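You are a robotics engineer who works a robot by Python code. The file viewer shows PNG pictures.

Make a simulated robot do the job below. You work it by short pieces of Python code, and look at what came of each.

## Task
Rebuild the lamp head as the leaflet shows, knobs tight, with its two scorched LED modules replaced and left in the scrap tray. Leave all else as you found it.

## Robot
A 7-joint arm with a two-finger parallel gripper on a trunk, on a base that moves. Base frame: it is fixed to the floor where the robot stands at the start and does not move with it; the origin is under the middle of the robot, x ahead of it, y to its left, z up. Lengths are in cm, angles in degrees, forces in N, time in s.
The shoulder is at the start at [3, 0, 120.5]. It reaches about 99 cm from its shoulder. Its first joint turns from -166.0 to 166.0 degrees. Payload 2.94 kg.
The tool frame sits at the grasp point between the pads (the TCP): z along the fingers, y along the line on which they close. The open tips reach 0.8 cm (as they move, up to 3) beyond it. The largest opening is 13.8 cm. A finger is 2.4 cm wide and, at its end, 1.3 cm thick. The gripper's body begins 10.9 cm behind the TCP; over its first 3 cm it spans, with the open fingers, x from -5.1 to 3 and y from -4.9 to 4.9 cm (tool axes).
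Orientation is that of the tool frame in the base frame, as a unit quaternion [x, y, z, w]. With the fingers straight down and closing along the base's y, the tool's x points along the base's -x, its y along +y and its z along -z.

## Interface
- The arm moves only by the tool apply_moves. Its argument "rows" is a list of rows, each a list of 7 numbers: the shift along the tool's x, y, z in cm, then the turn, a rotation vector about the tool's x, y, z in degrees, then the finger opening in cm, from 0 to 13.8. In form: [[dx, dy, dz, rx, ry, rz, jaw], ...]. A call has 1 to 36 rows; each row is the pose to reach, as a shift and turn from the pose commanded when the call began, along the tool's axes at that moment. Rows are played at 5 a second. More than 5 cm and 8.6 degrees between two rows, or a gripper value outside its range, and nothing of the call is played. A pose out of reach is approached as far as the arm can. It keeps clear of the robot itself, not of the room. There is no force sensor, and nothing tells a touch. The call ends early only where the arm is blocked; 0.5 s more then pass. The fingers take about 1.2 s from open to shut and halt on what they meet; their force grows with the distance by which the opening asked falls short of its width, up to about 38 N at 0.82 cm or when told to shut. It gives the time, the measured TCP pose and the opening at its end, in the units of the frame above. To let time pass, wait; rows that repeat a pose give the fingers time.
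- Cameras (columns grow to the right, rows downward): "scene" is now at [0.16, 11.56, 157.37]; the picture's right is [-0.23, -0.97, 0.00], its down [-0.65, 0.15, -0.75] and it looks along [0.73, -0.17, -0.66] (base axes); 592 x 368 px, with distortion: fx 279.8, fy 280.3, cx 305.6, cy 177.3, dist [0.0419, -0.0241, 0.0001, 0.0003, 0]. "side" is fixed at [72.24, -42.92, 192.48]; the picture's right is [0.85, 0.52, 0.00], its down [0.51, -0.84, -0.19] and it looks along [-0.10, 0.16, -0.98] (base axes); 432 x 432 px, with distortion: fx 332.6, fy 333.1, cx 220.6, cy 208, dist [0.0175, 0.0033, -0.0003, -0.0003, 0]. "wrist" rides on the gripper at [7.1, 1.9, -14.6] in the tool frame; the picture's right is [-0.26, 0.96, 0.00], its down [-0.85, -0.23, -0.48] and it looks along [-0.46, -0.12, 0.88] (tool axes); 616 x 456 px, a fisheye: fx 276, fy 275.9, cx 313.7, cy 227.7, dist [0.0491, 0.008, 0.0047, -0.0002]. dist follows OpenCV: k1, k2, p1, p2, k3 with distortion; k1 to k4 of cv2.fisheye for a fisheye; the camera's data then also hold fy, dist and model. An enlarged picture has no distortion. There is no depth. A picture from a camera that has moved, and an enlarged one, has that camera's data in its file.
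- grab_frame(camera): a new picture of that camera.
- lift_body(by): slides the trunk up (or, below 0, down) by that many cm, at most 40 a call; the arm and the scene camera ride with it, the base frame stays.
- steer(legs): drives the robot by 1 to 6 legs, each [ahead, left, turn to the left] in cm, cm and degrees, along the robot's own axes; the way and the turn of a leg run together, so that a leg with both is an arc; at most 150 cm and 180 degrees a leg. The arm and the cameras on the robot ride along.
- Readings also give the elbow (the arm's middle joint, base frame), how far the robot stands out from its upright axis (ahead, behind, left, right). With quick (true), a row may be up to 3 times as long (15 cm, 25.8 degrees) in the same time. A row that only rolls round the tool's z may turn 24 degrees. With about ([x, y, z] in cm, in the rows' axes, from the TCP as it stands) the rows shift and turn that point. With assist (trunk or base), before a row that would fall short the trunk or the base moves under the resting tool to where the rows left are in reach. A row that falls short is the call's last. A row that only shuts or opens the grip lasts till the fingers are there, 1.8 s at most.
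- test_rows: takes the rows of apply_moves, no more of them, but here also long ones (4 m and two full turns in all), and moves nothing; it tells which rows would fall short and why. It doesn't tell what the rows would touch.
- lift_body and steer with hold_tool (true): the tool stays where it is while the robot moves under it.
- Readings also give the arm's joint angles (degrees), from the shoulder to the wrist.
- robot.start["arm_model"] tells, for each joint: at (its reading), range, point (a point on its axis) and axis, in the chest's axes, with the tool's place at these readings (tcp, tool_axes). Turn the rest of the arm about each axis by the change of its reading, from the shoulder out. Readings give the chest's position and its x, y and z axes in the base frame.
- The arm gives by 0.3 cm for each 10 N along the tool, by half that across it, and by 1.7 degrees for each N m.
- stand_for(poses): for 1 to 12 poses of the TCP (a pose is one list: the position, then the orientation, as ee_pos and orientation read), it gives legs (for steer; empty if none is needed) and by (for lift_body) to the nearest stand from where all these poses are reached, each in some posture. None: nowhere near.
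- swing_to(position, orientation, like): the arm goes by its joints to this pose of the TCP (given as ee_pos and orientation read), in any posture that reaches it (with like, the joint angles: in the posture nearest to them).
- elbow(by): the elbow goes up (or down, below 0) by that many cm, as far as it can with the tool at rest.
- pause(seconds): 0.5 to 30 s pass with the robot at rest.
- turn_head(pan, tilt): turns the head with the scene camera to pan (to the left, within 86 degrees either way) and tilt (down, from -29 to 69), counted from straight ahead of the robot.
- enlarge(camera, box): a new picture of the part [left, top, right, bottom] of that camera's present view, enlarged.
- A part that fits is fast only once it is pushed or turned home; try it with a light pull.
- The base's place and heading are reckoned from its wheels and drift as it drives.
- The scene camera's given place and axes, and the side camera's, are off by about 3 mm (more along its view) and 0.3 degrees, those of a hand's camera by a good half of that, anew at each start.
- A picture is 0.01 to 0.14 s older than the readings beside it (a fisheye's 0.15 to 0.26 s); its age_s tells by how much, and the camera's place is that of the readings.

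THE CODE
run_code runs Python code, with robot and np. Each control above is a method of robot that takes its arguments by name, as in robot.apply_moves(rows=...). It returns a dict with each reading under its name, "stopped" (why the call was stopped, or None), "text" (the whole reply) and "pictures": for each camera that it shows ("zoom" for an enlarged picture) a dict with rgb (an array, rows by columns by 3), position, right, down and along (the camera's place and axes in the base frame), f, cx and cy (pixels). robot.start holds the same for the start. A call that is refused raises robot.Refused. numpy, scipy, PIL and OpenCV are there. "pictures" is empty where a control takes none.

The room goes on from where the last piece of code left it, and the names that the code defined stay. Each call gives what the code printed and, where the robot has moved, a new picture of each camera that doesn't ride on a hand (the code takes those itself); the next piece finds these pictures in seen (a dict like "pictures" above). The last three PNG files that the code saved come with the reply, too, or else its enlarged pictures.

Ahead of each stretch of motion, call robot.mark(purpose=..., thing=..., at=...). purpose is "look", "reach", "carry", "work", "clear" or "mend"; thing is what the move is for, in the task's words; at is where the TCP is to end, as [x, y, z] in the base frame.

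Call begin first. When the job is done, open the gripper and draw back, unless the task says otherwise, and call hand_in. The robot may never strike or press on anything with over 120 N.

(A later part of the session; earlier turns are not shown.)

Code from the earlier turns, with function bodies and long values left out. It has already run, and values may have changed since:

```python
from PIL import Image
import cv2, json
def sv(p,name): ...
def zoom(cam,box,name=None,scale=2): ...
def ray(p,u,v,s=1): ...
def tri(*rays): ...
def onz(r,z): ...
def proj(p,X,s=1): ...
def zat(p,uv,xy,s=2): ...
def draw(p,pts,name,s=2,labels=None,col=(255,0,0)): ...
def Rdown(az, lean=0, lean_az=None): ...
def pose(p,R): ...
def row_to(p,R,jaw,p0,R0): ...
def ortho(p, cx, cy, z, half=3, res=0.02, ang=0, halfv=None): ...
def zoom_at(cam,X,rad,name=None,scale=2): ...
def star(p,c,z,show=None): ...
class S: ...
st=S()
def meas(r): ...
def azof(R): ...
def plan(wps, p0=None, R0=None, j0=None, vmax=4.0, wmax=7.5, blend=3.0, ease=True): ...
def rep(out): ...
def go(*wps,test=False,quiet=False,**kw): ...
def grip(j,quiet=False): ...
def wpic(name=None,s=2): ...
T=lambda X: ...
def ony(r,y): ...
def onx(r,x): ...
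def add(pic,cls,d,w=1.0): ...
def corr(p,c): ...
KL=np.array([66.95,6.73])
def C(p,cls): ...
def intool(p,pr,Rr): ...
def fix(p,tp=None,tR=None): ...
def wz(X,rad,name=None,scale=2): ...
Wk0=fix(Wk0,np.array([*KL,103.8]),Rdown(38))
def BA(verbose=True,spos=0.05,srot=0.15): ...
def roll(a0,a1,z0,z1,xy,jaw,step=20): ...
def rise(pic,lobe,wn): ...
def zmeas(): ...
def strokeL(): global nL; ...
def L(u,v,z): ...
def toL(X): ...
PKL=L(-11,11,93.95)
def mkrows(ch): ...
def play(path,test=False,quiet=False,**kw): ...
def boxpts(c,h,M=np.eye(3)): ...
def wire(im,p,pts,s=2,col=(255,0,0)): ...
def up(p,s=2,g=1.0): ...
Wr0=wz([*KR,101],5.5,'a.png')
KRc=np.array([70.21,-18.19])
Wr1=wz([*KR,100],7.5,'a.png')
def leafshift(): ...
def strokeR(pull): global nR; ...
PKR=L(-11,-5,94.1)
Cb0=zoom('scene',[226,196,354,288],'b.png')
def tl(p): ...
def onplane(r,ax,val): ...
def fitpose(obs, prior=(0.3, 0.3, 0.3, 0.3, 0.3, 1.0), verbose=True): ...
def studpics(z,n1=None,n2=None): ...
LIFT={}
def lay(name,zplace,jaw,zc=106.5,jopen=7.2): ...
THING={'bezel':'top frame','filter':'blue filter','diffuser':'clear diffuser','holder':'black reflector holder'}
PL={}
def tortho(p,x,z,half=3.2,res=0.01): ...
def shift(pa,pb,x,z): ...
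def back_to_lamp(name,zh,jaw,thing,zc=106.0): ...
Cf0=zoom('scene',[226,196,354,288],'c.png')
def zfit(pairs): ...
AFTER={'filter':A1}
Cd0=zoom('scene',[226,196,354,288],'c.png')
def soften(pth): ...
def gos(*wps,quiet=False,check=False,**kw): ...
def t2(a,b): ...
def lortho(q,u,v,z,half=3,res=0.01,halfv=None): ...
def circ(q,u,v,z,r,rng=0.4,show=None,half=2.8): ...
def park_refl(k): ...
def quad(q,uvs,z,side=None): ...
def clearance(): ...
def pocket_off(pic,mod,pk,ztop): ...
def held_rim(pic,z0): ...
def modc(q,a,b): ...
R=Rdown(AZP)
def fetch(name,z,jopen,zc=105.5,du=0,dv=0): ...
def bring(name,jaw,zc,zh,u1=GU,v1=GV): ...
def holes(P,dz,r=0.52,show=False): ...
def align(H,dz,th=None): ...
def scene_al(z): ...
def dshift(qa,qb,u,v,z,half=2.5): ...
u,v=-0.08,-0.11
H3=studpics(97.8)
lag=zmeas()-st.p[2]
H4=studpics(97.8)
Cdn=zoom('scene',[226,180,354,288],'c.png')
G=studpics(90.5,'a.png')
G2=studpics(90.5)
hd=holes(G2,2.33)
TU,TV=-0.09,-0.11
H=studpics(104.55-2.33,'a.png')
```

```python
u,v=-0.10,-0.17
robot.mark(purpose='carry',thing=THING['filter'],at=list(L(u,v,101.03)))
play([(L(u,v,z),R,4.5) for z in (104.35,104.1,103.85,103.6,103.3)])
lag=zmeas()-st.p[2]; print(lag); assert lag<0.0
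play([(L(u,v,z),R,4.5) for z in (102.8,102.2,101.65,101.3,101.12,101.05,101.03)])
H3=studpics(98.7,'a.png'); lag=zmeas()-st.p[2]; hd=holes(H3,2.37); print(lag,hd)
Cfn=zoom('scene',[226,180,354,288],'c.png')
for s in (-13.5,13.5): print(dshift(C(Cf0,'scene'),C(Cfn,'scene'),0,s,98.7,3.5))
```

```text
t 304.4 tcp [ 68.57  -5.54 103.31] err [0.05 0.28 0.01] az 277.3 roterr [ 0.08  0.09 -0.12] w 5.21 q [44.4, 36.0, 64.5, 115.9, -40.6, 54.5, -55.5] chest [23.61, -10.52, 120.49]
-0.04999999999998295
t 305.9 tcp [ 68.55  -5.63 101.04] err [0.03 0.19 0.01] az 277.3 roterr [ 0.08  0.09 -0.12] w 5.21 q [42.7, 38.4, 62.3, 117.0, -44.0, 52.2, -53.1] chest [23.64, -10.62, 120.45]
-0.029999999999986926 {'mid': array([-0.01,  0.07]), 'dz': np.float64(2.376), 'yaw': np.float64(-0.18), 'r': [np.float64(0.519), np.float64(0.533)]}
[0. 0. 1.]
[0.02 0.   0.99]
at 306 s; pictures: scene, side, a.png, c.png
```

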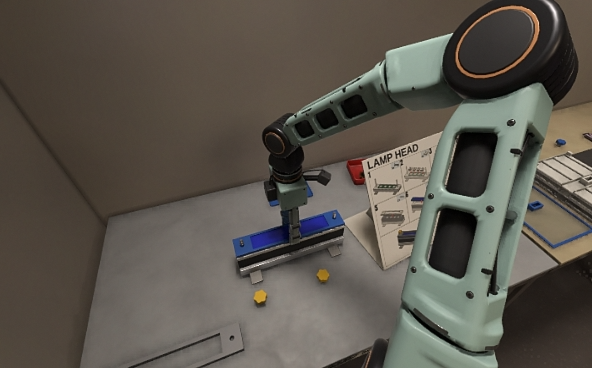

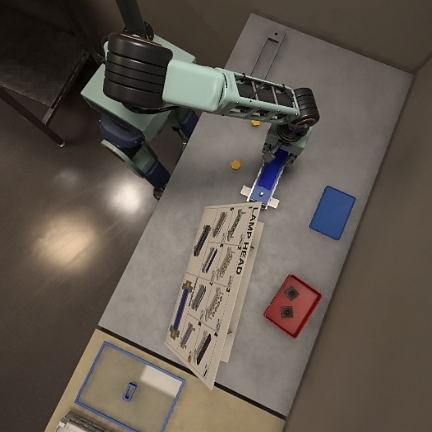

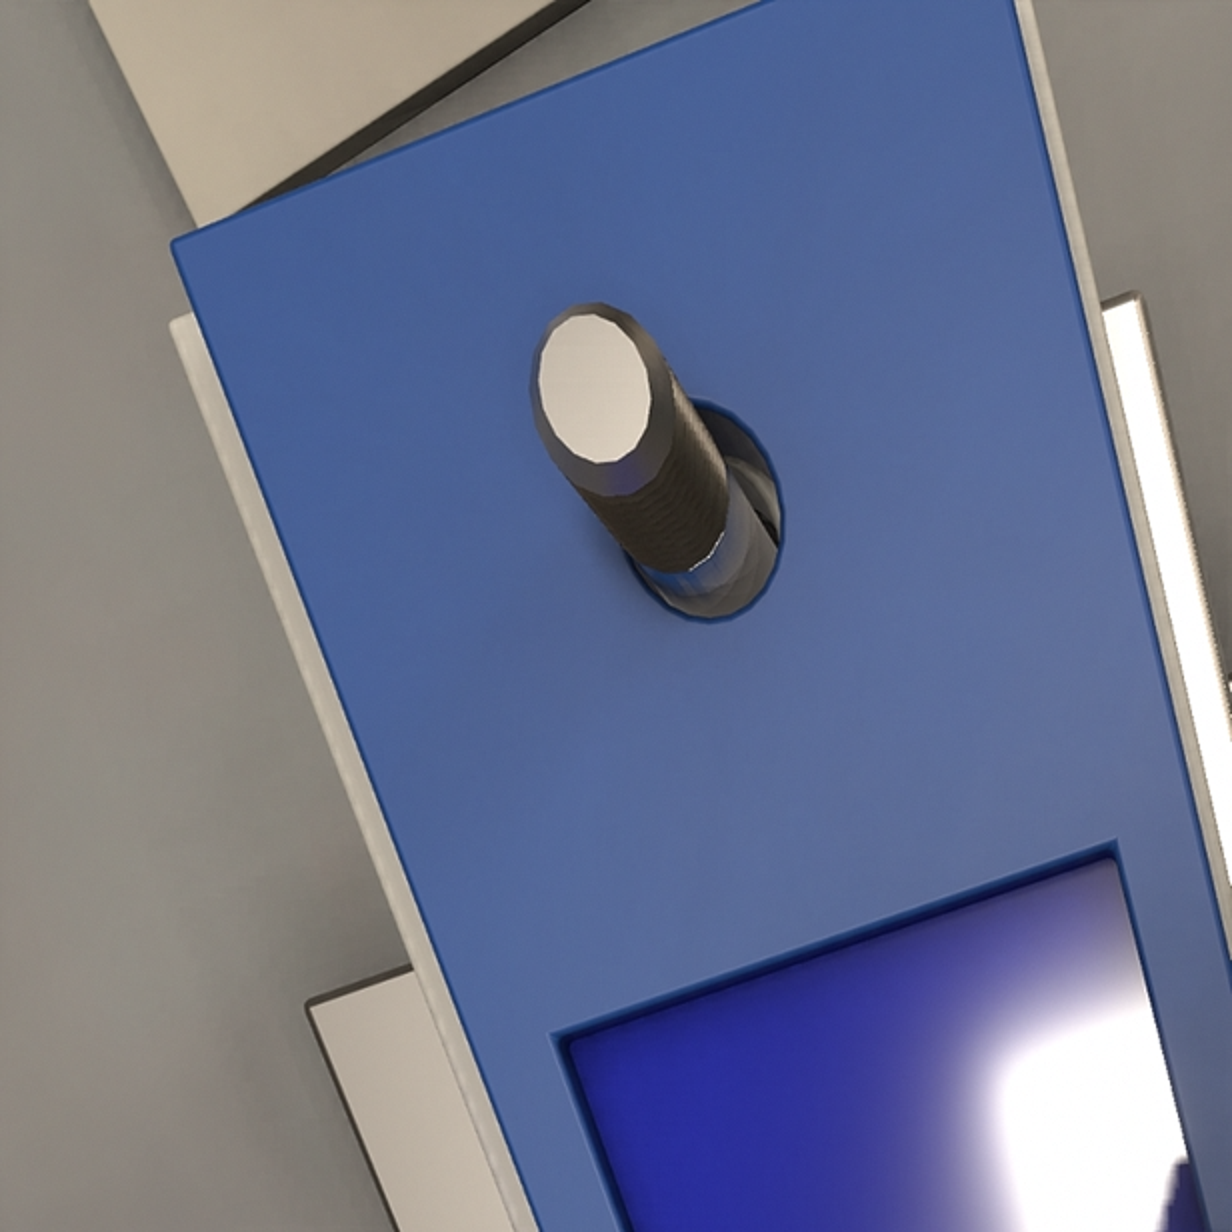

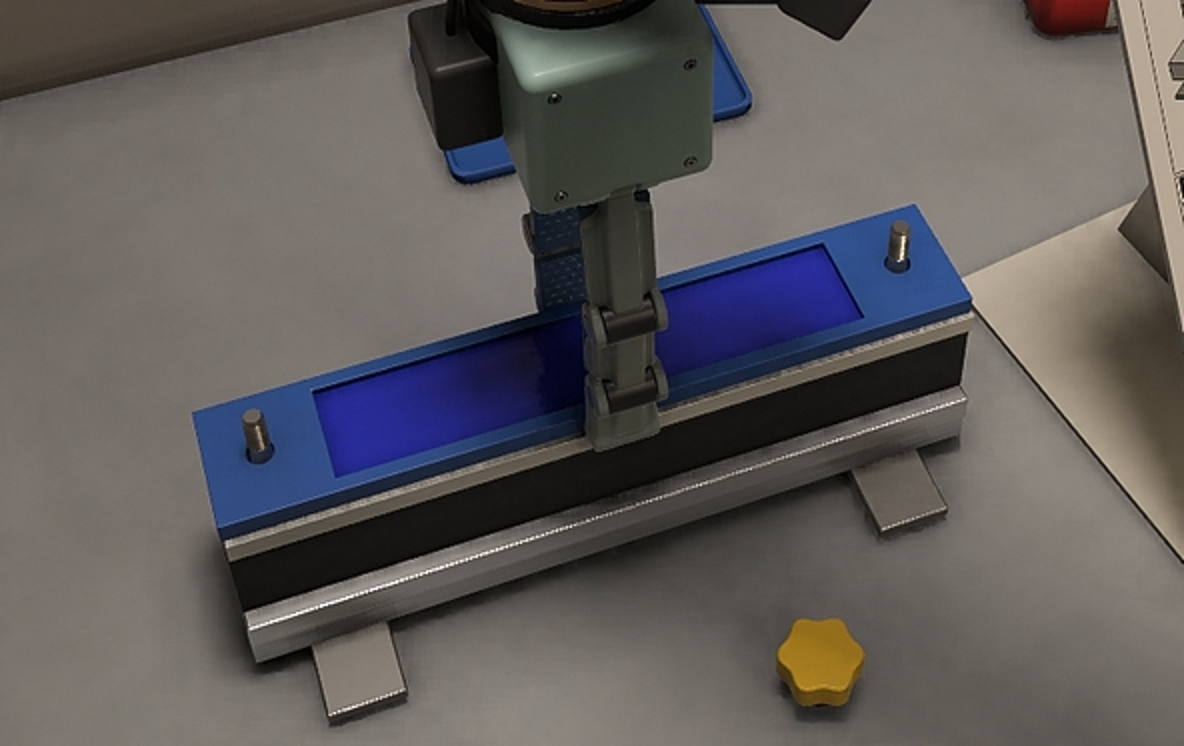

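```python
robot.mark(purpose='clear',thing=THING['filter'],at=list(L(u,v,105.5)))
grip(6.8,quiet=True)
print(holes(studpics(98.7),2.37))
print(holes(LIFT['bezel'],2.0))
fetch('bezel',93.0,7.2)
G=studpics(90.87,'a.png'); print(holes(G,2.13))
```

```text
{'mid': array([0.01, 0.04]), 'dz': np.float64(2.418), 'yaw': np.float64(-0.09), 'r': [np.float64(0.555), np.float64(0.522)]}
{'mid': array([ 0.02, -0.01]), 'dz': np.float64(2.061), 'yaw': np.float64(-0.28), 'r': [np.float64(0.515), np.float64(0.5)]}
every row is in reach
t 310.0 tcp [47.63 23.44 92.87] err [ 0.03  0.09 -0.13] az 277.3 roterr [-0.08 -0.09 -0.12] w 7.17 q [-18.1, 41.4, 47.9, 122.8, -51.6, 38.8, 5.1] chest [23.62, -10.63, 120.49]
{'mid': array([-0.01,  0.04]), 'dz': np.float64(1.98), 'yaw': np.float64(-0.07), 'r': [np.float64(0.525), np.float64(0.496)]}
at 310 s; pictures: scene, side, a.png
```

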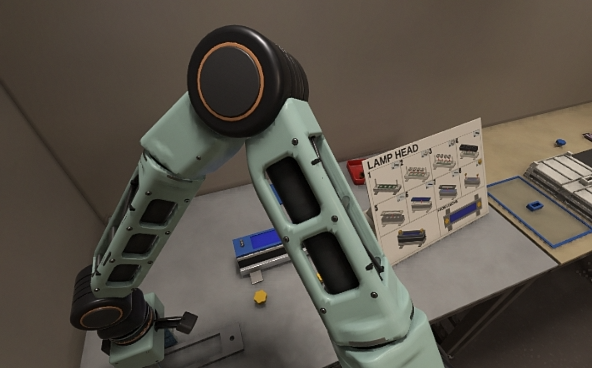

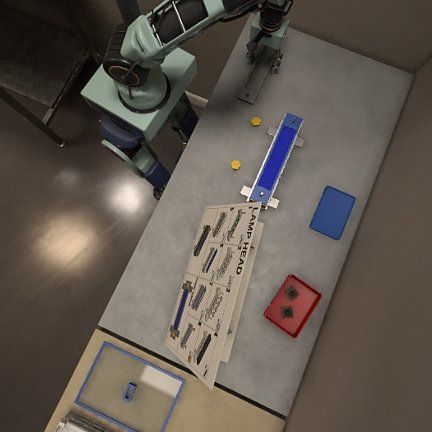

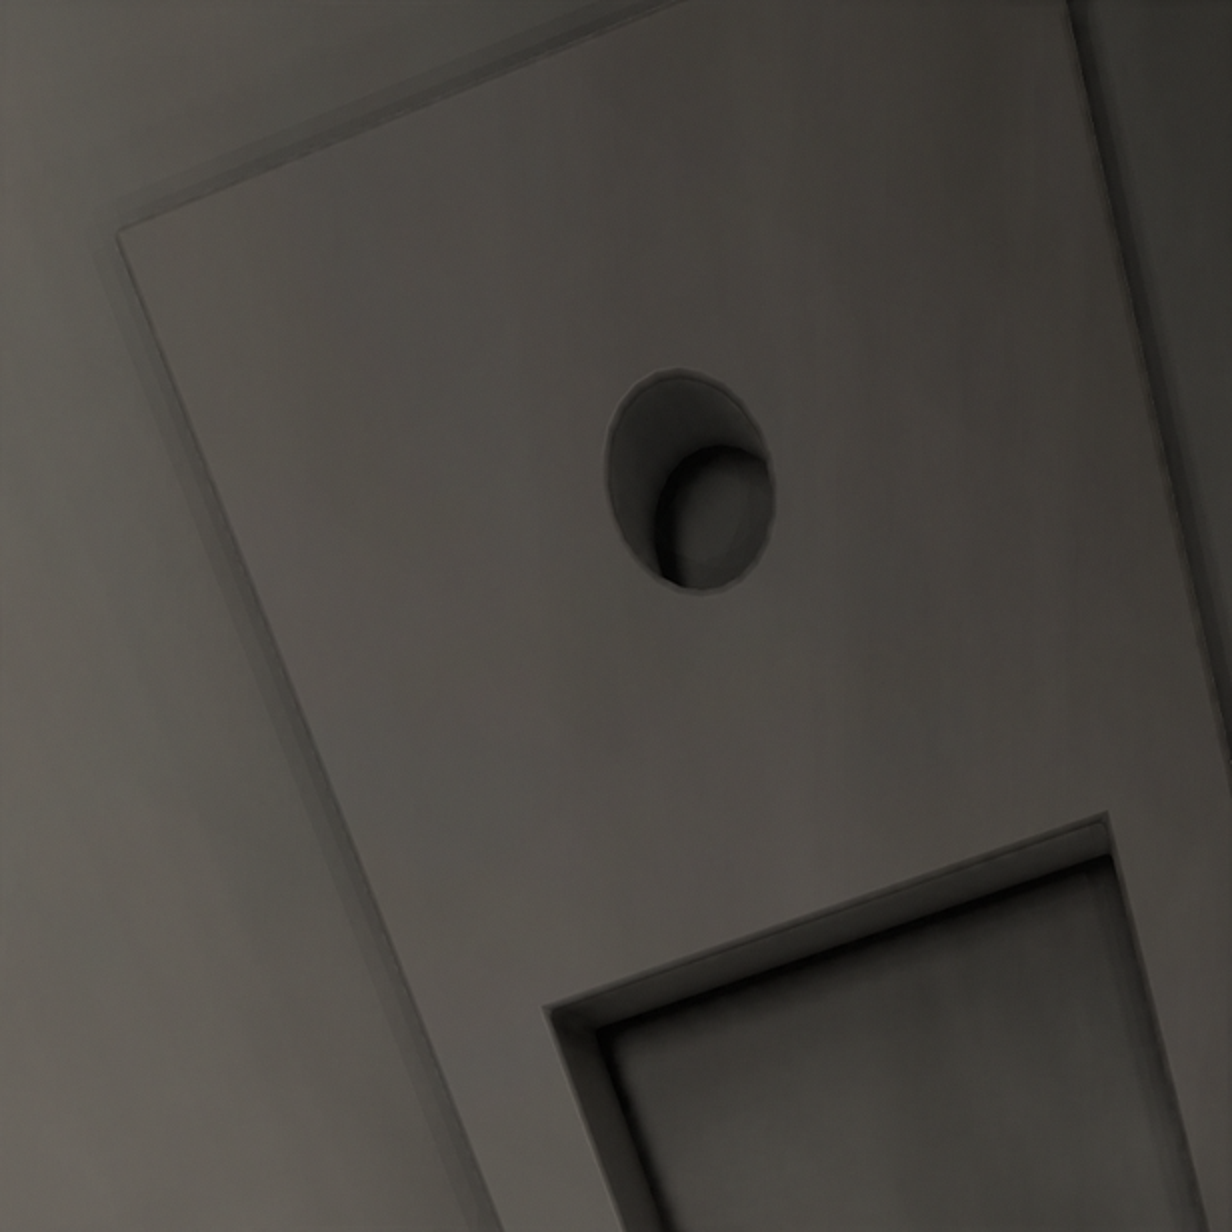

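```python
c=toL(st.p)
play([(L(c[0],c[1],93.12),R,6.6),(L(c[0],c[1],93.12),R,5.0)])
G2=studpics(90.95); hd=holes(G2,2.12); print(hd)
assert abs(hd['dz']-2.12)<0.2
bring('bezel',5.0,106.5,104.6,TU-hd['mid'][0],TV-hd['mid'][1])
H=studpics(104.6-hd['dz'],'a.png'); print(toL(st.p))
print(align(H,2.12)); print(align(LIFT['bezel'],2.06)); print(scene_al(104.6-hd['dz']+0.06))
Sd=zoom_at('side',L(0,-11,101),4,'b.png')
Image.fromarray(np.hstack([p['rgb'] for p in (H[0],LIFT['bezel'][0])])).save('c.png')
```

```text
t 310.7 tcp [47.71 23.41 93.01] err [ 0.11  0.06 -0.11] az 277.3 roterr [-0.08 -0.09 -0.12] w 5.79 q [-18.0, 41.2, 48.0, 122.9, -51.5, 38.8, 5.0] chest [23.63, -10.62, 120.49]
{'mid': array([0.01, 0.04]), 'dz': np.float64(2.091), 'yaw': np.float64(-0.09), 'r': [np.float64(0.519), np.float64(0.497)]}
every row is in reach
t 315.1 tcp [ 68.48  -5.52 104.51] err [-0.04  0.28 -0.09] az 277.3 roterr [-0.08 -0.09 -0.12] w 5.79 q [45.7, 35.0, 66.3, 115.5, -39.4, 55.8, -56.3] chest [23.64, -10.62, 120.42]
[ -0.1   -0.15 104.6 ]
({'mid': array([0.01, 0.04]), 'dz': np.float64(2.093), 'yaw': np.float64(-0.06), 'r': [np.float64(0.518), np.float64(0.519)]}, 'stud-hole (right, wrist)', array([ 0.09, -0.14]), np.float64(0.2))
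({'mid': array([ 0.01, -0.  ]), 'dz': np.float64(2.066), 'yaw': np.float64(-0.3), 'r': [np.float64(0.497), np.float64(0.498)]}, 'stud-hole (right, wrist)', array([ 0.15, -0.15]), np.float64(0.217))
('stud-hole (scene R,L)', [array([-0.06, -0.02]), array([-0.1 , -0.12])])
at 315 s; pictures: scene, side, h4.png, b.png, c.png
```

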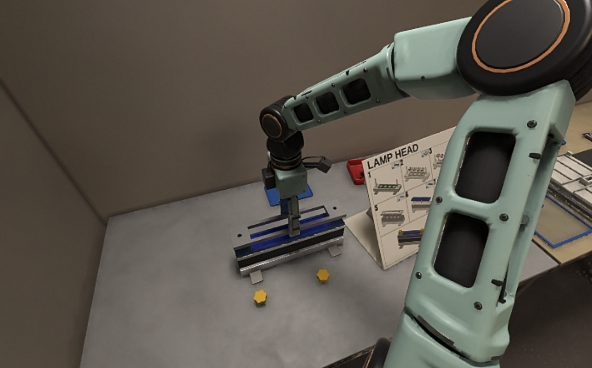

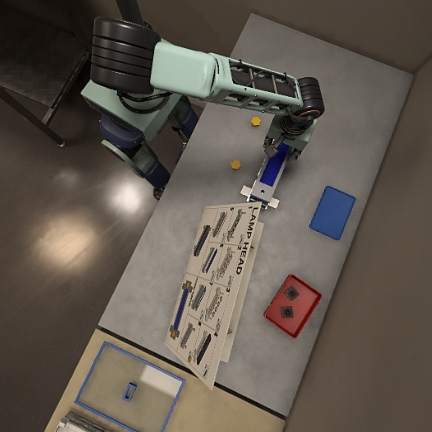

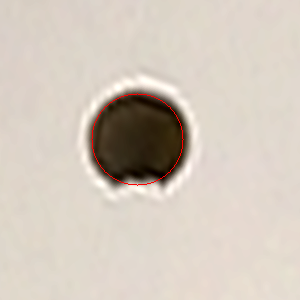

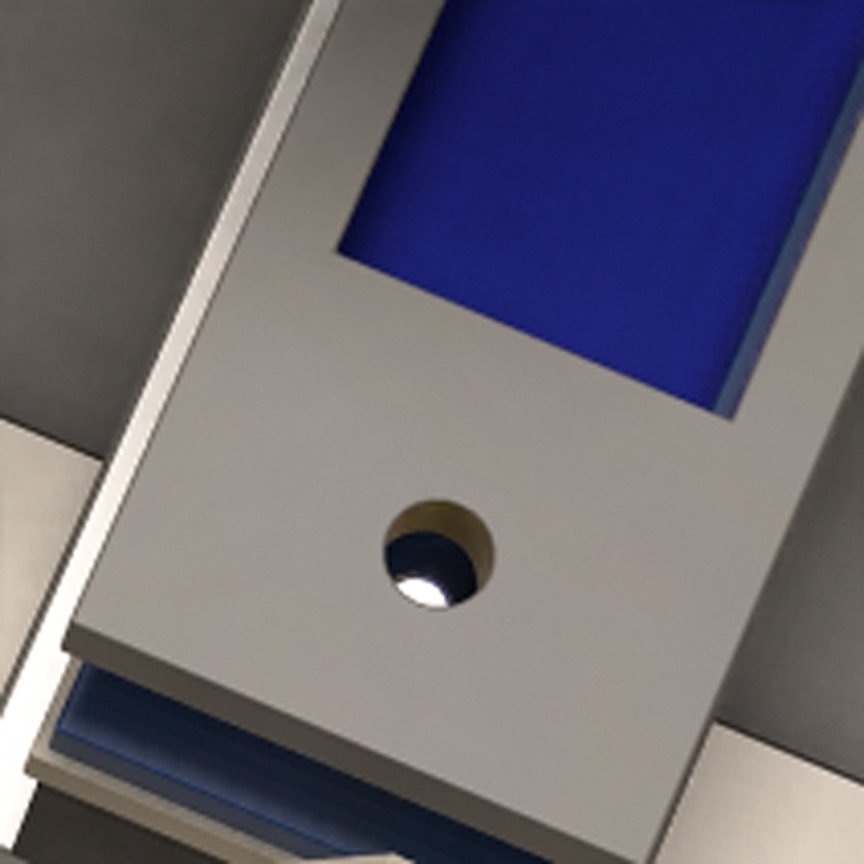

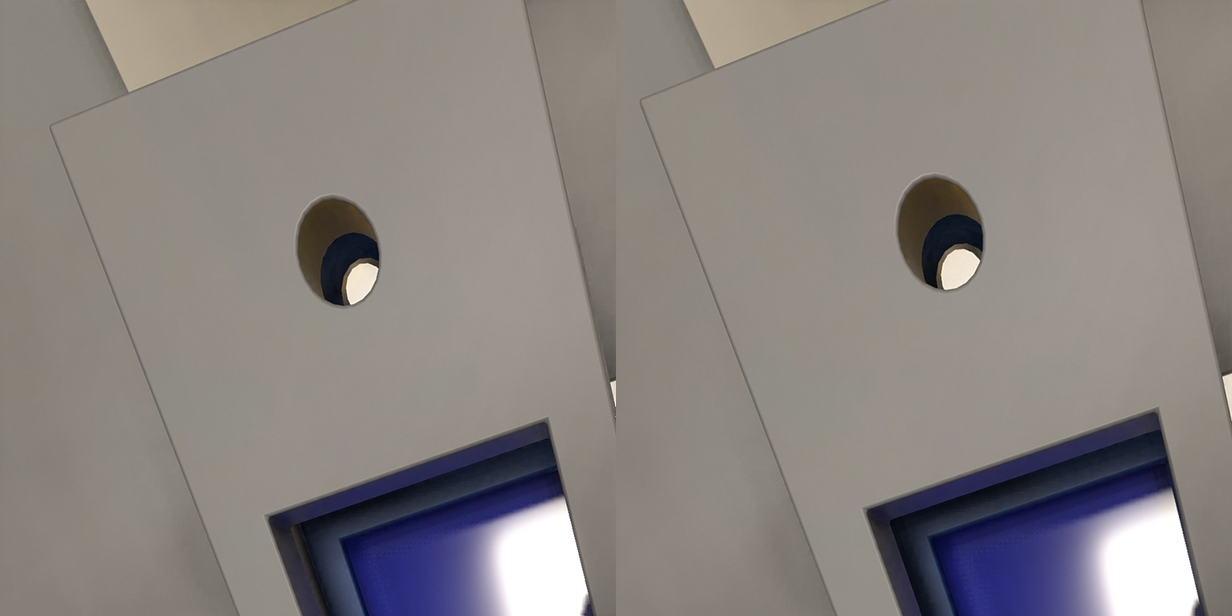

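```python
u,v=-0.10,-0.19
robot.mark(purpose='carry',thing=THING['bezel'],at=list(L(u,v,101.88)))
play([(L(u,v,z),R,5.0) for z in (104.4,104.15,103.9,103.65,103.35)])
lag=zmeas()-st.p[2]; print(lag); assert lag<0.05
play([(L(u,v,z),R,5.0) for z in (102.9,102.45,102.15,101.97,101.9,101.88)])
H3=studpics(99.9,'a.png'); lag=zmeas()-st.p[2]; hd=holes(H3,2.09); print(lag,hd)
Cbn=zoom('scene',[226,180,354,288],'c.png')
for s in (-13.5,13.5): print(dshift(C(Cb0,'scene'),C(Cbn,'scene'),0,s,99.9,3.5))
```

```text
t 316.6 tcp [ 68.63  -5.64 103.14] err [ 0.11  0.2  -0.21] az 277.3 roterr [-0.08 -0.09 -0.12] w 5.79 q [44.5, 36.1, 64.6, 116.0, -40.8, 54.4, -55.4] chest [23.64, -10.62, 120.42]
-0.12999999999998124
t 317.8 tcp [ 68.59  -5.63 101.83] err [ 0.07  0.21 -0.05] az 277.3 roterr [ 0.09 -0.08 -0.12] w 5.79 q [43.8, 37.9, 63.7, 116.6, -43.3, 53.2, -53.7] chest [23.62, -10.61, 120.45]
-0.024999999999991473 {'mid': array([0.03, 0.01]), 'dz': np.float64(2.072), 'yaw': np.float64(-0.04), 'r': [np.float64(0.533), np.float64(0.514)]}
[0.   0.   0.99]
[0.03 0.   0.98]
at 318 s; pictures: scene, side, a.png, c.png
```

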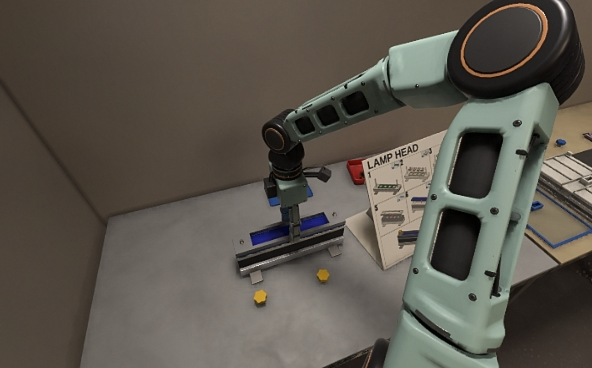

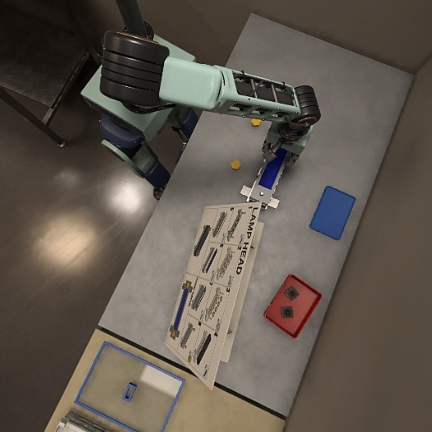

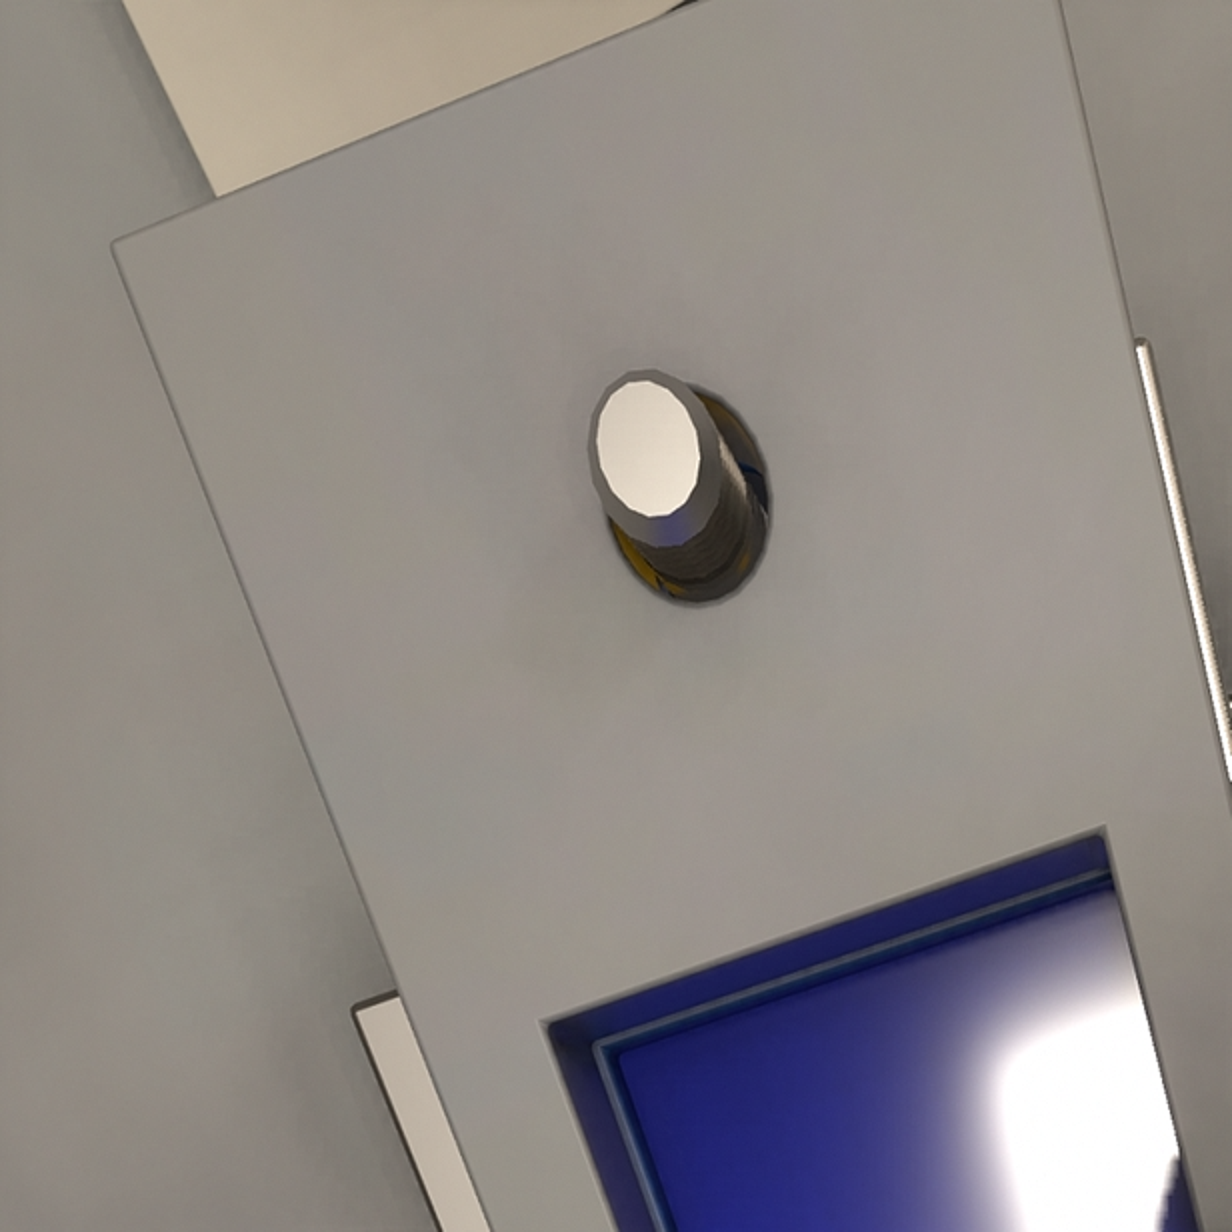

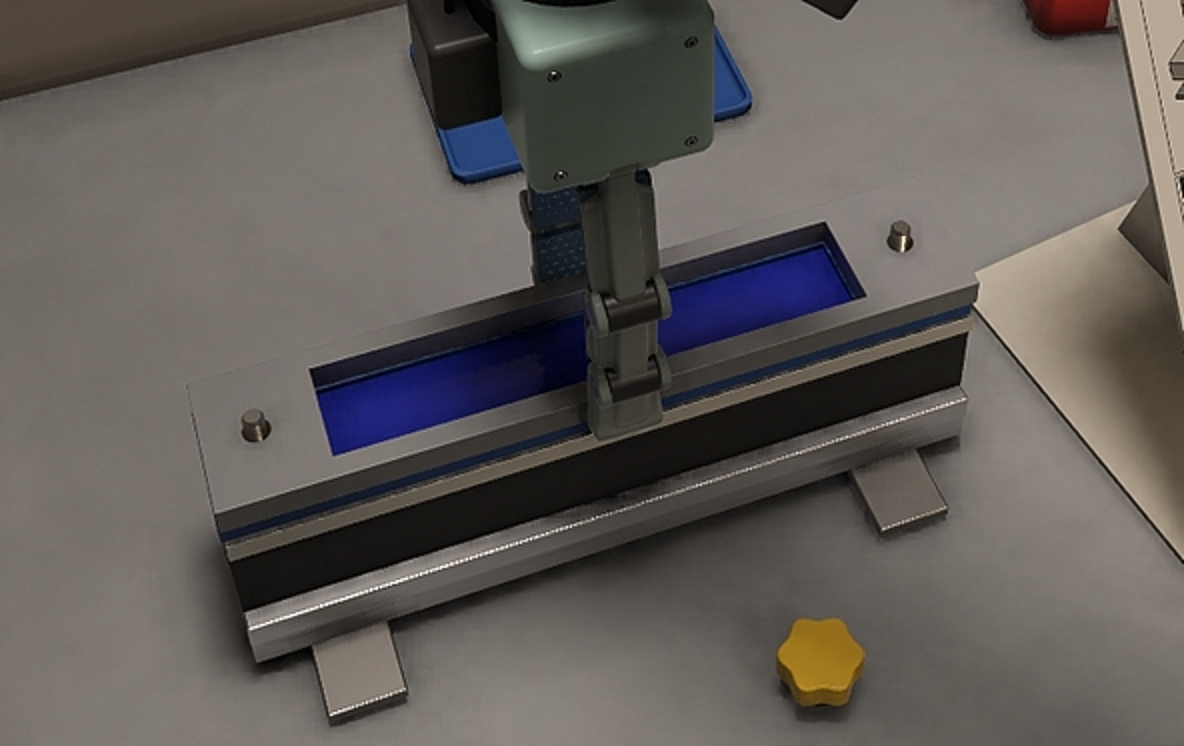

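```python
print(KL,KRc,PKL,PKR)
q=C(Cbn,'scene'); print(star(q,PKR,92.1))
Kc=zoom_at('scene',np.array([PKL[0],PKL[1],92.]),3,'a.png'); print(star(C(Kc,'scene'),PKL,92.1))
print(leafshift())
```

```text
[66.95  6.73] [ 70.21 -18.19] [56.25  3.82 93.95] [ 58.35 -12.04  94.1 ]
(array([ 58.42, -11.83]), np.float64(17.83651339992238), np.float64(1.5538494220694674))
(array([56.5 ,  4.13]), np.float64(-21.520093405111144), np.float64(1.5468970635351993))
[-0.    0.01]
at 318 s; pictures: a.png
```

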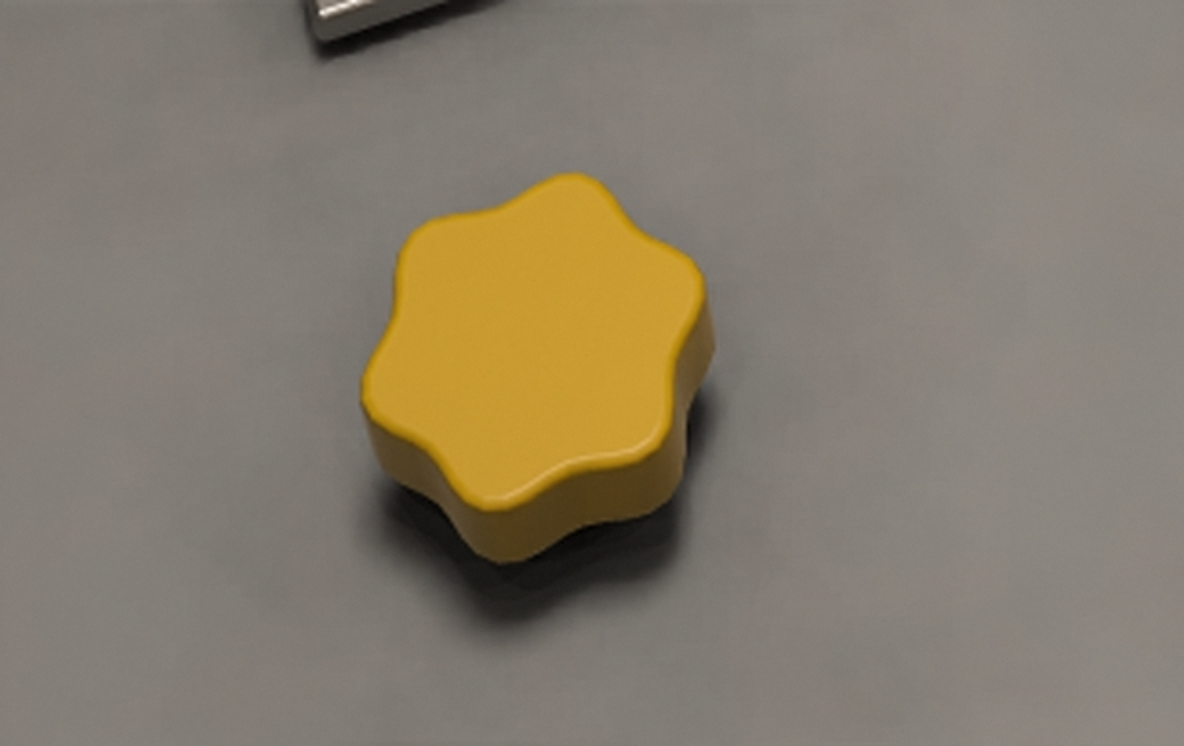

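```python
robot.mark(purpose='clear',thing=THING['bezel'],at=list(L(u,v,104.5)))
grip(7.2,quiet=True)
print(holes(studpics(99.9),2.09))
pk=np.array([56.3,3.9]); A=338.5
robot.mark(purpose='reach',thing='left knob',at=[*pk,93.75])
gos((L(u,v,104.6),R,7.2,2.0),(L(-7,6,105.0),Rdown(310),5.5,3.0),(np.array([*pk,100.5]),Rdown(A),4.6,3.0),(np.array([*pk,96.4]),Rdown(A),4.6,2.0),(np.array([*pk,96.0]),Rdown(A),4.6,0.4),check=True,wmax=8.0)
K0=wz(np.array([*pk,92.2]),3.0,'a.png')
print(star(C(K0,'wrist'),pk,92.2,'b.png'))
print('ref tight',star(C(Wk0,'wrist'),KL,102.29))
```

```text
{'mid': array([0.03, 0.03]), 'dz': np.float64(1.959), 'yaw': np.float64(-0.01), 'r': [np.float64(0.534), np.float64(0.525)]}
every row is in reach
t 321.7 tcp [56.47  4.19 95.93] err [ 0.17  0.29 -0.07] az 338.4 roterr [-0.09  0.13 -0.06] w 4.62 q [32.4, 41.9, 68.5, 135.3, -60.8, 45.5, -77.3] chest [23.63, -10.61, 120.47]
(array([56.17,  4.3 ]), np.float64(21.42040965556436), np.float64(3.020212231551053))
ref tight (array([67.11,  6.85]), np.float64(-20.711400578006913), np.float64(1.890127600613339))
at 322 s; pictures: scene, side, a.png, b.png
```

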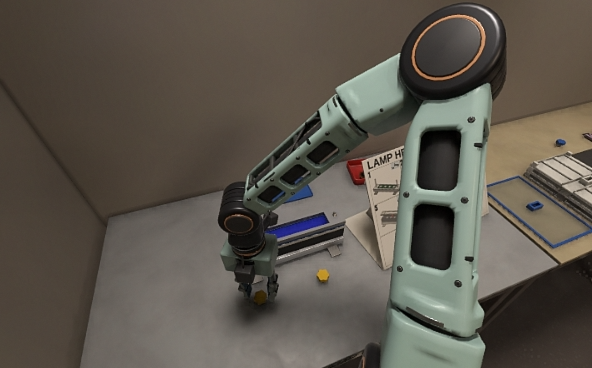

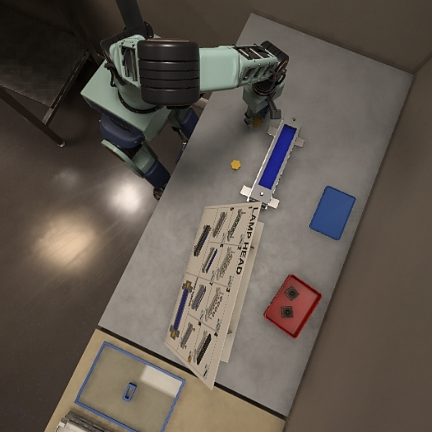

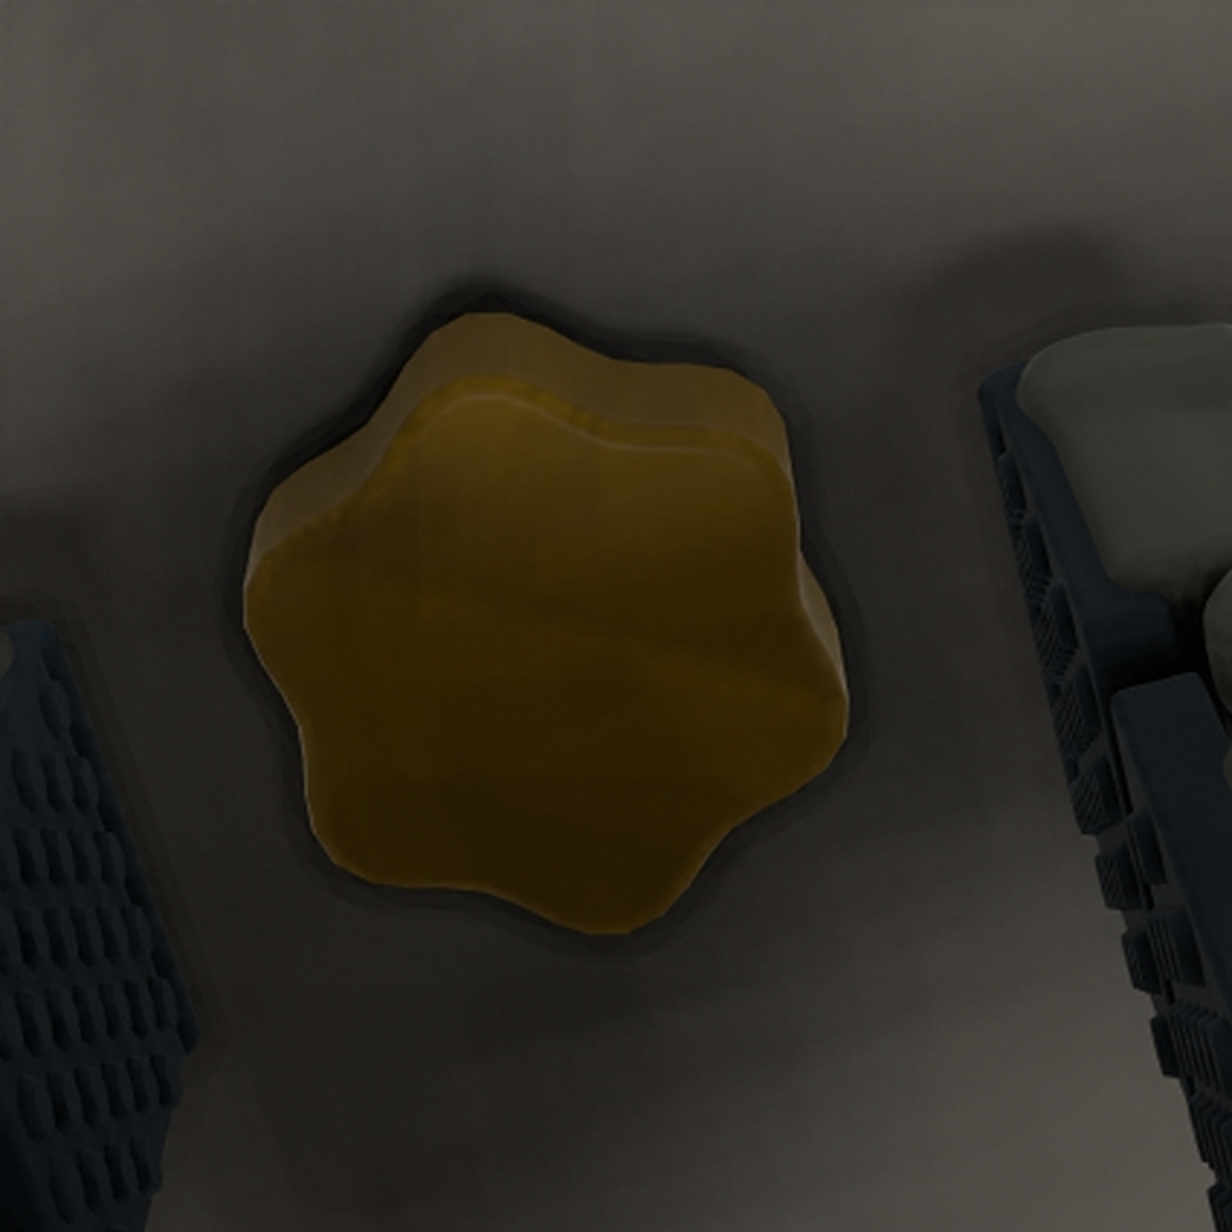

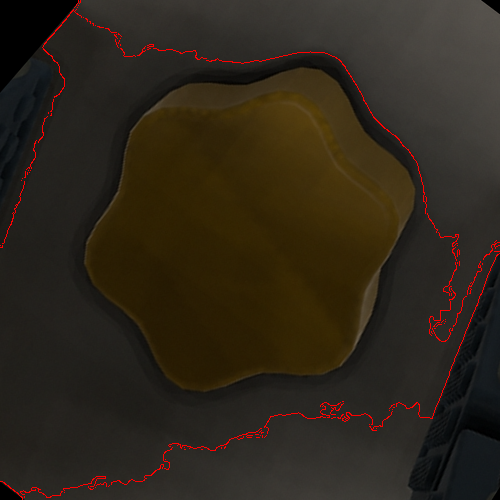

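```python
from scipy.optimize import least_squares
def kcontour(q):
    f=cv2.GaussianBlur(q['rgb'].astype(np.float32),(0,0),0.8); s=(f[...,0]-f[...,2])/(f.sum(2)+12)
    m=(s>0.14).astype(np.uint8); m=cv2.morphologyEx(m,cv2.MORPH_OPEN,np.ones((3,3),np.uint8))
    n,lab,stt,_=cv2.connectedComponentsWithStats(m); k=1+np.argmax(stt[1:,4]); cs,_=cv2.findContours((lab==k).astype(np.uint8),cv2.RETR_EXTERNAL,cv2.CHAIN_APPROX_NONE)
    return max(cs,key=len)[:,0].astype(float)
KS=[1.44,0.14,0.0,1.2]
def kfit(q,xy,z,ph,free=False,fixz=False,show=None):
    c=kcontour(q)[::2]; o=np.array(q['position'])
    D=np.array([ray(q,a,b,1)[1] for a,b in c])
    def res(x):
        s=x[4:] if free else KS; zt=z if fixz else x[2]
        zz=zt-np.linspace(0.05,s[3],14); t=(zz[None]-o[2])/D[:,2:3]
        X=o[0]+t*D[:,0:1]-x[0]; Y=o[1]+t*D[:,1:2]-x[1]; th=np.arctan2(Y,X)-np.radians(x[3])
        r=(np.hypot(X,Y)-(s[0]+s[1]*np.cos(6*th)+s[2]*np.cos(12*th))).min(1)
        return np.append(r,(x[2]-z)*(1.0 if fixz else 0.0))
    x0=[xy[0],xy[1],z,ph]+(list(KS) if free else [])
    r=least_squares(res,x0,loss='cauchy',f_scale=0.1); r=least_squares(res,r.x,loss='cauchy',f_scale=0.015)
    if show:
        im=np.clip(q['rgb']*1.6,0,255).astype(np.uint8).copy(); e=np.abs(r.fun[:-1])
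        for (a,b),ee in zip(c,e): cv2.circle(im,(int(a),int(b)),1,(0,255,0) if ee<0.03 else (255,0,0),-1)
        Image.fromarray(im).save(show)
    return np.round(r.x,3),round(float(np.median(np.abs(r.fun))),4)
print(kfit(C(Wk0,'wrist'),KL,102.27,38,free=True,fixz=True,show='a.png'))
print(kfit(C(K0,'wrist'),pk,92.2,38,free=True,fixz=True,show='b.png'))
print(kfit(C(Wr0,'wrist'),KRc,102.29,38,free=True,fixz=True,show='c.png'))
```

```text
(array([ 66.84,   6.68, 102.27,  36.  ,   1.44,   0.12,   0.01,   8.54]), 0.0561)
(array([56.37,  4.  , 92.2 , 38.29,  1.47,  0.12,  0.  ,  1.1 ]), 0.0045)
(array([ 70.13, -18.23, 102.29,  37.43,   1.46,   0.12,  -0.  ,   4.28]), 0.0311)
at 322 s; pictures: a.png, b.png, c.png
```

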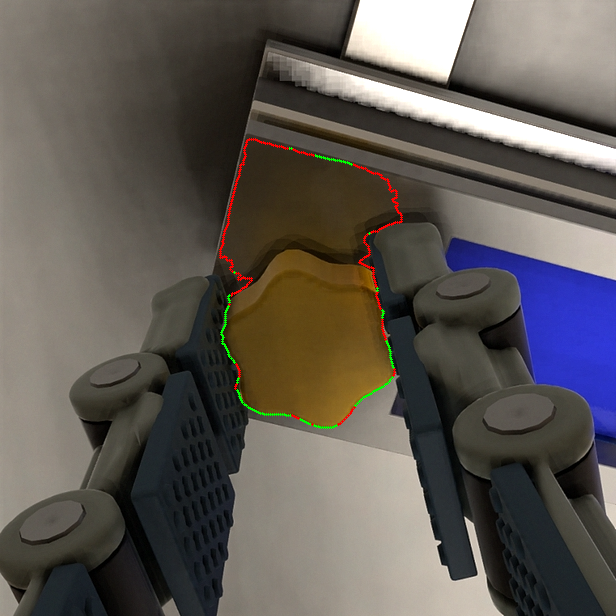

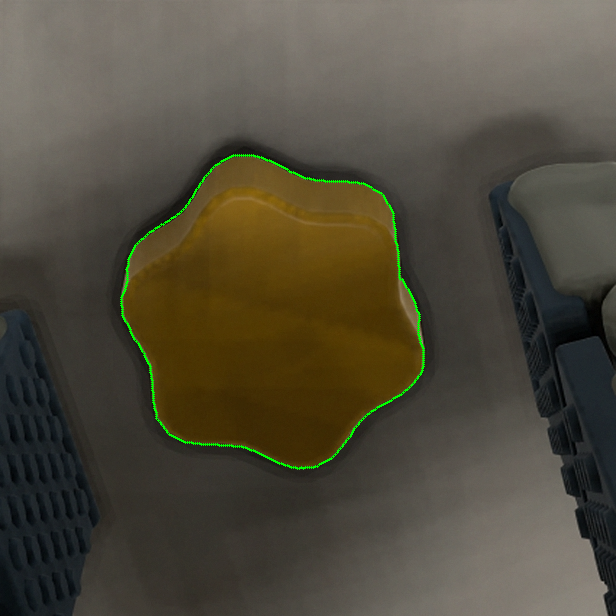

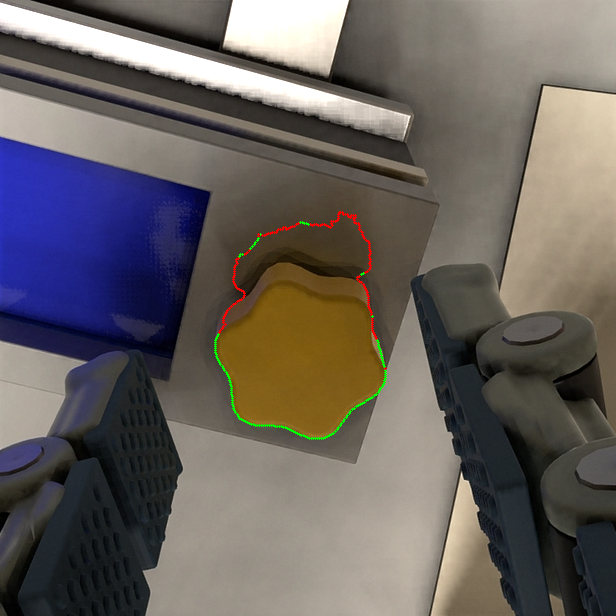

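```python
def kcontour(q,thr=0.26):
    f=cv2.GaussianBlur(q['rgb'].astype(np.float32),(0,0),0.8); s=(f[...,0]-f[...,2])/(f.sum(2)+12)
    m=(s>thr).astype(np.uint8); m=cv2.morphologyEx(m,cv2.MORPH_OPEN,np.ones((3,3),np.uint8))
    n,lab,stt,_=cv2.connectedComponentsWithStats(m); k=1+np.argmax(stt[1:,4]); cs,_=cv2.findContours((lab==k).astype(np.uint8),cv2.RETR_EXTERNAL,cv2.CHAIN_APPROX_NONE)
    return max(cs,key=len)[:,0].astype(float)
KS=[1.465,0.12,0.0,1.1]
print(kfit(C(Wk0,'wrist'),KL,102.27,38,show='a.png'),Wk0['tool'][0])
print(kfit(C(K0,'wrist'),pk,92.2,38,show='b.png'))
print(kfit(C(Wr0,'wrist'),KRc,102.29,38,show='c.png'),Wr0['tool'][0])
print(kfit(C(Wr1,'wrist'),KRc,102.29,38),Wr1['tool'][0])
for nm in ('Wk1','Wk2','Wk3','Wk4','Wk5','Wk6','Wk7','Wk8'):
    p=globals()[nm]; print(nm,p['tool'][0],round(azof(p['tool'][1])),kfit(C(p,'wrist'),KL,p['tool'][0][2]-1.5,38))
```

```text
(array([ 66.67,   6.58, 101.83,  37.52]), 0.0607) [ 66.95   6.73 103.8 ]
(array([56.26,  4.07, 91.9 , 38.3 ]), 0.0066)
(array([ 70.08, -18.25, 102.11,  37.69]), 0.0146) [ 70.24 -18.01 106.5 ]
(array([ 70.22, -18.15, 102.23,  37.74]), 0.0437) [ 70.21 -18.19 104.  ]
Wk1 [ 66.95   6.73 103.82] 68 (array([ 68.55,   8.14, 106.11,  39.78]), 0.232)
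Wk2 [ 66.95   6.73 103.88] 188 (array([ 67.17,   6.75, 102.08,   6.79]), 0.0132)
Wk3 [ 66.95   6.73 103.96] 338 (array([ 66.93,   6.74, 102.49,  35.16]), 0.047)
Wk4 [ 66.95   6.73 104.25] 38 (array([ 66.62,   6.56, 102.18,  37.38]), 0.0351)
Wk5 [ 66.95   6.73 104.25] 188 (array([ 67.26,   6.74, 102.33,   7.05]), 0.0166)
Wk6 [ 66.95   6.73 104.35] 38 (array([ 66.6 ,   6.55, 102.27,  37.  ]), 0.0283)
Wk7 [ 66.95   6.73 104.35] 38 (array([ 66.61,   6.55, 102.29,  37.07]), 0.0247)
Wk8 [ 66.95   6.73 104.4 ] 38 (array([ 66.66,   6.59, 102.28,  37.77]), 0.021)
at 322 s; pictures: a.png, b.png, c.png
```

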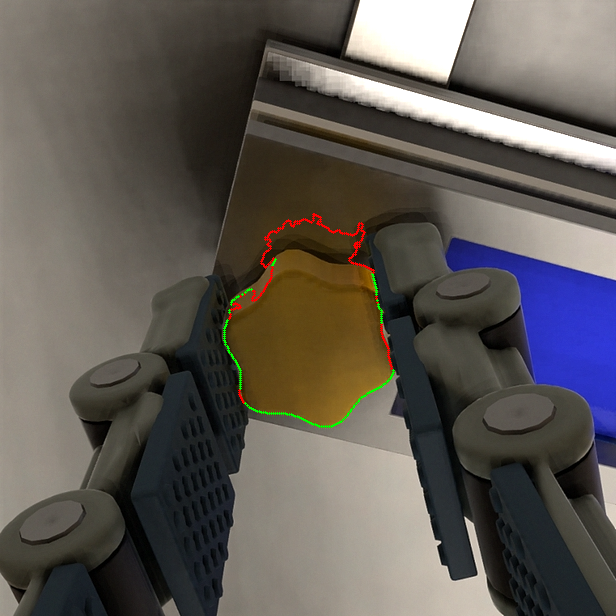

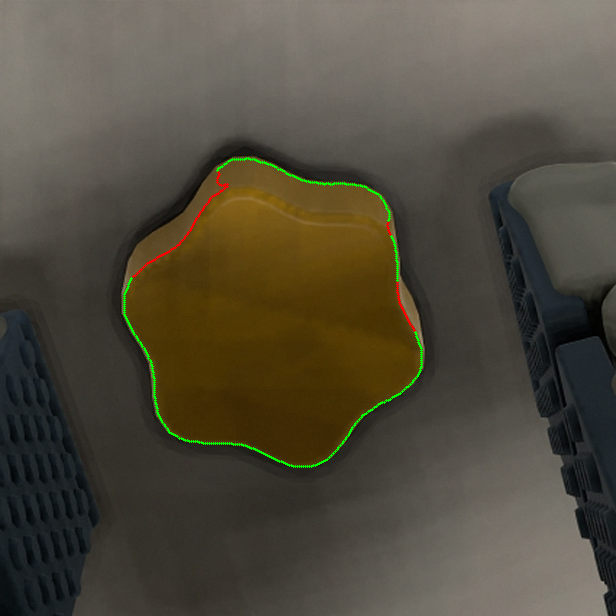

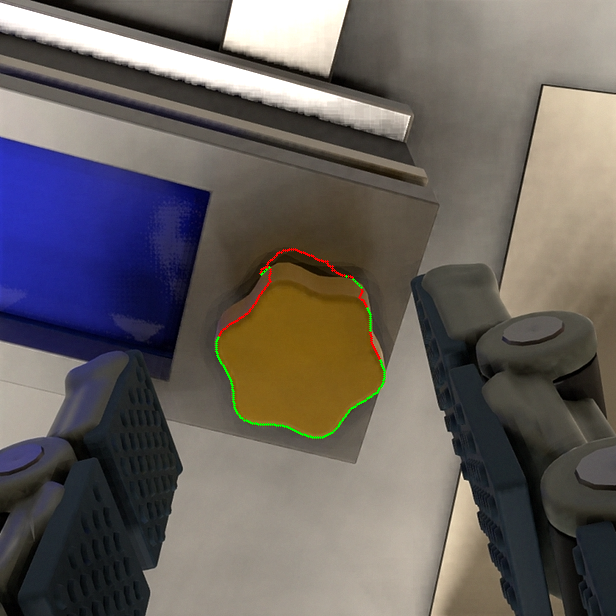

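```python
pk=np.array([56.36,4.0]); A=338.3
robot.mark(purpose='reach',thing='left knob',at=[*pk,93.72])
gos((np.array([*pk,94.1]),Rdown(A),4.6,1.0),(np.array([*pk,93.72]),Rdown(A),4.6,0.4),quiet=True)
grip(1.5)
K1=wz(np.array([*pk,92.2]),5.0,'a.png')
assert 2.6<st.last['width']<3.1
robot.mark(purpose='carry',thing='left knob',at=[*KL,105.2])
gos((np.array([*pk,95.0]),Rdown(A),1.5,1.0),(np.array([pk[0]+1,pk[1]+0.3,106.8]),Rdown(370),1.5,3.0),(np.array([*KL,106.8]),Rdown(398),1.5,3.0),(np.array([*KL,105.55]),Rdown(398),1.5,0.9),(np.array([*KL,105.2]),Rdown(398),1.5,0.35),check=True,wmax=8.0,blend=2.5)
K2=wz(np.array([*KL,102.8]),6.5,'b.png')
Ck=zoom_at('scene',np.array([*KL,102.]),4,'c.png')
```

```text
t 323.6 tcp [56.55  4.3  93.44] err [ 0.19  0.3  -0.28] az 338.3 roterr [-0.09  0.13  0.02] w 2.9 q [29.1, 44.5, 64.1, 135.4, -65.8, 43.8, -73.5] chest [23.63, -10.62, 120.46]
every row is in reach
t 326.6 tcp [ 67.04   7.04 105.16] err [ 0.09  0.31 -0.04] az 37.8 roterr [ 0.04 -0.11 -0.19] w 2.9 q [34.0, 54.8, 84.0, 111.5, -58.3, 73.1, -146.9] chest [23.57, -10.58, 120.47]
at 327 s; pictures: scene, side, a.png, b.png, c.png
```

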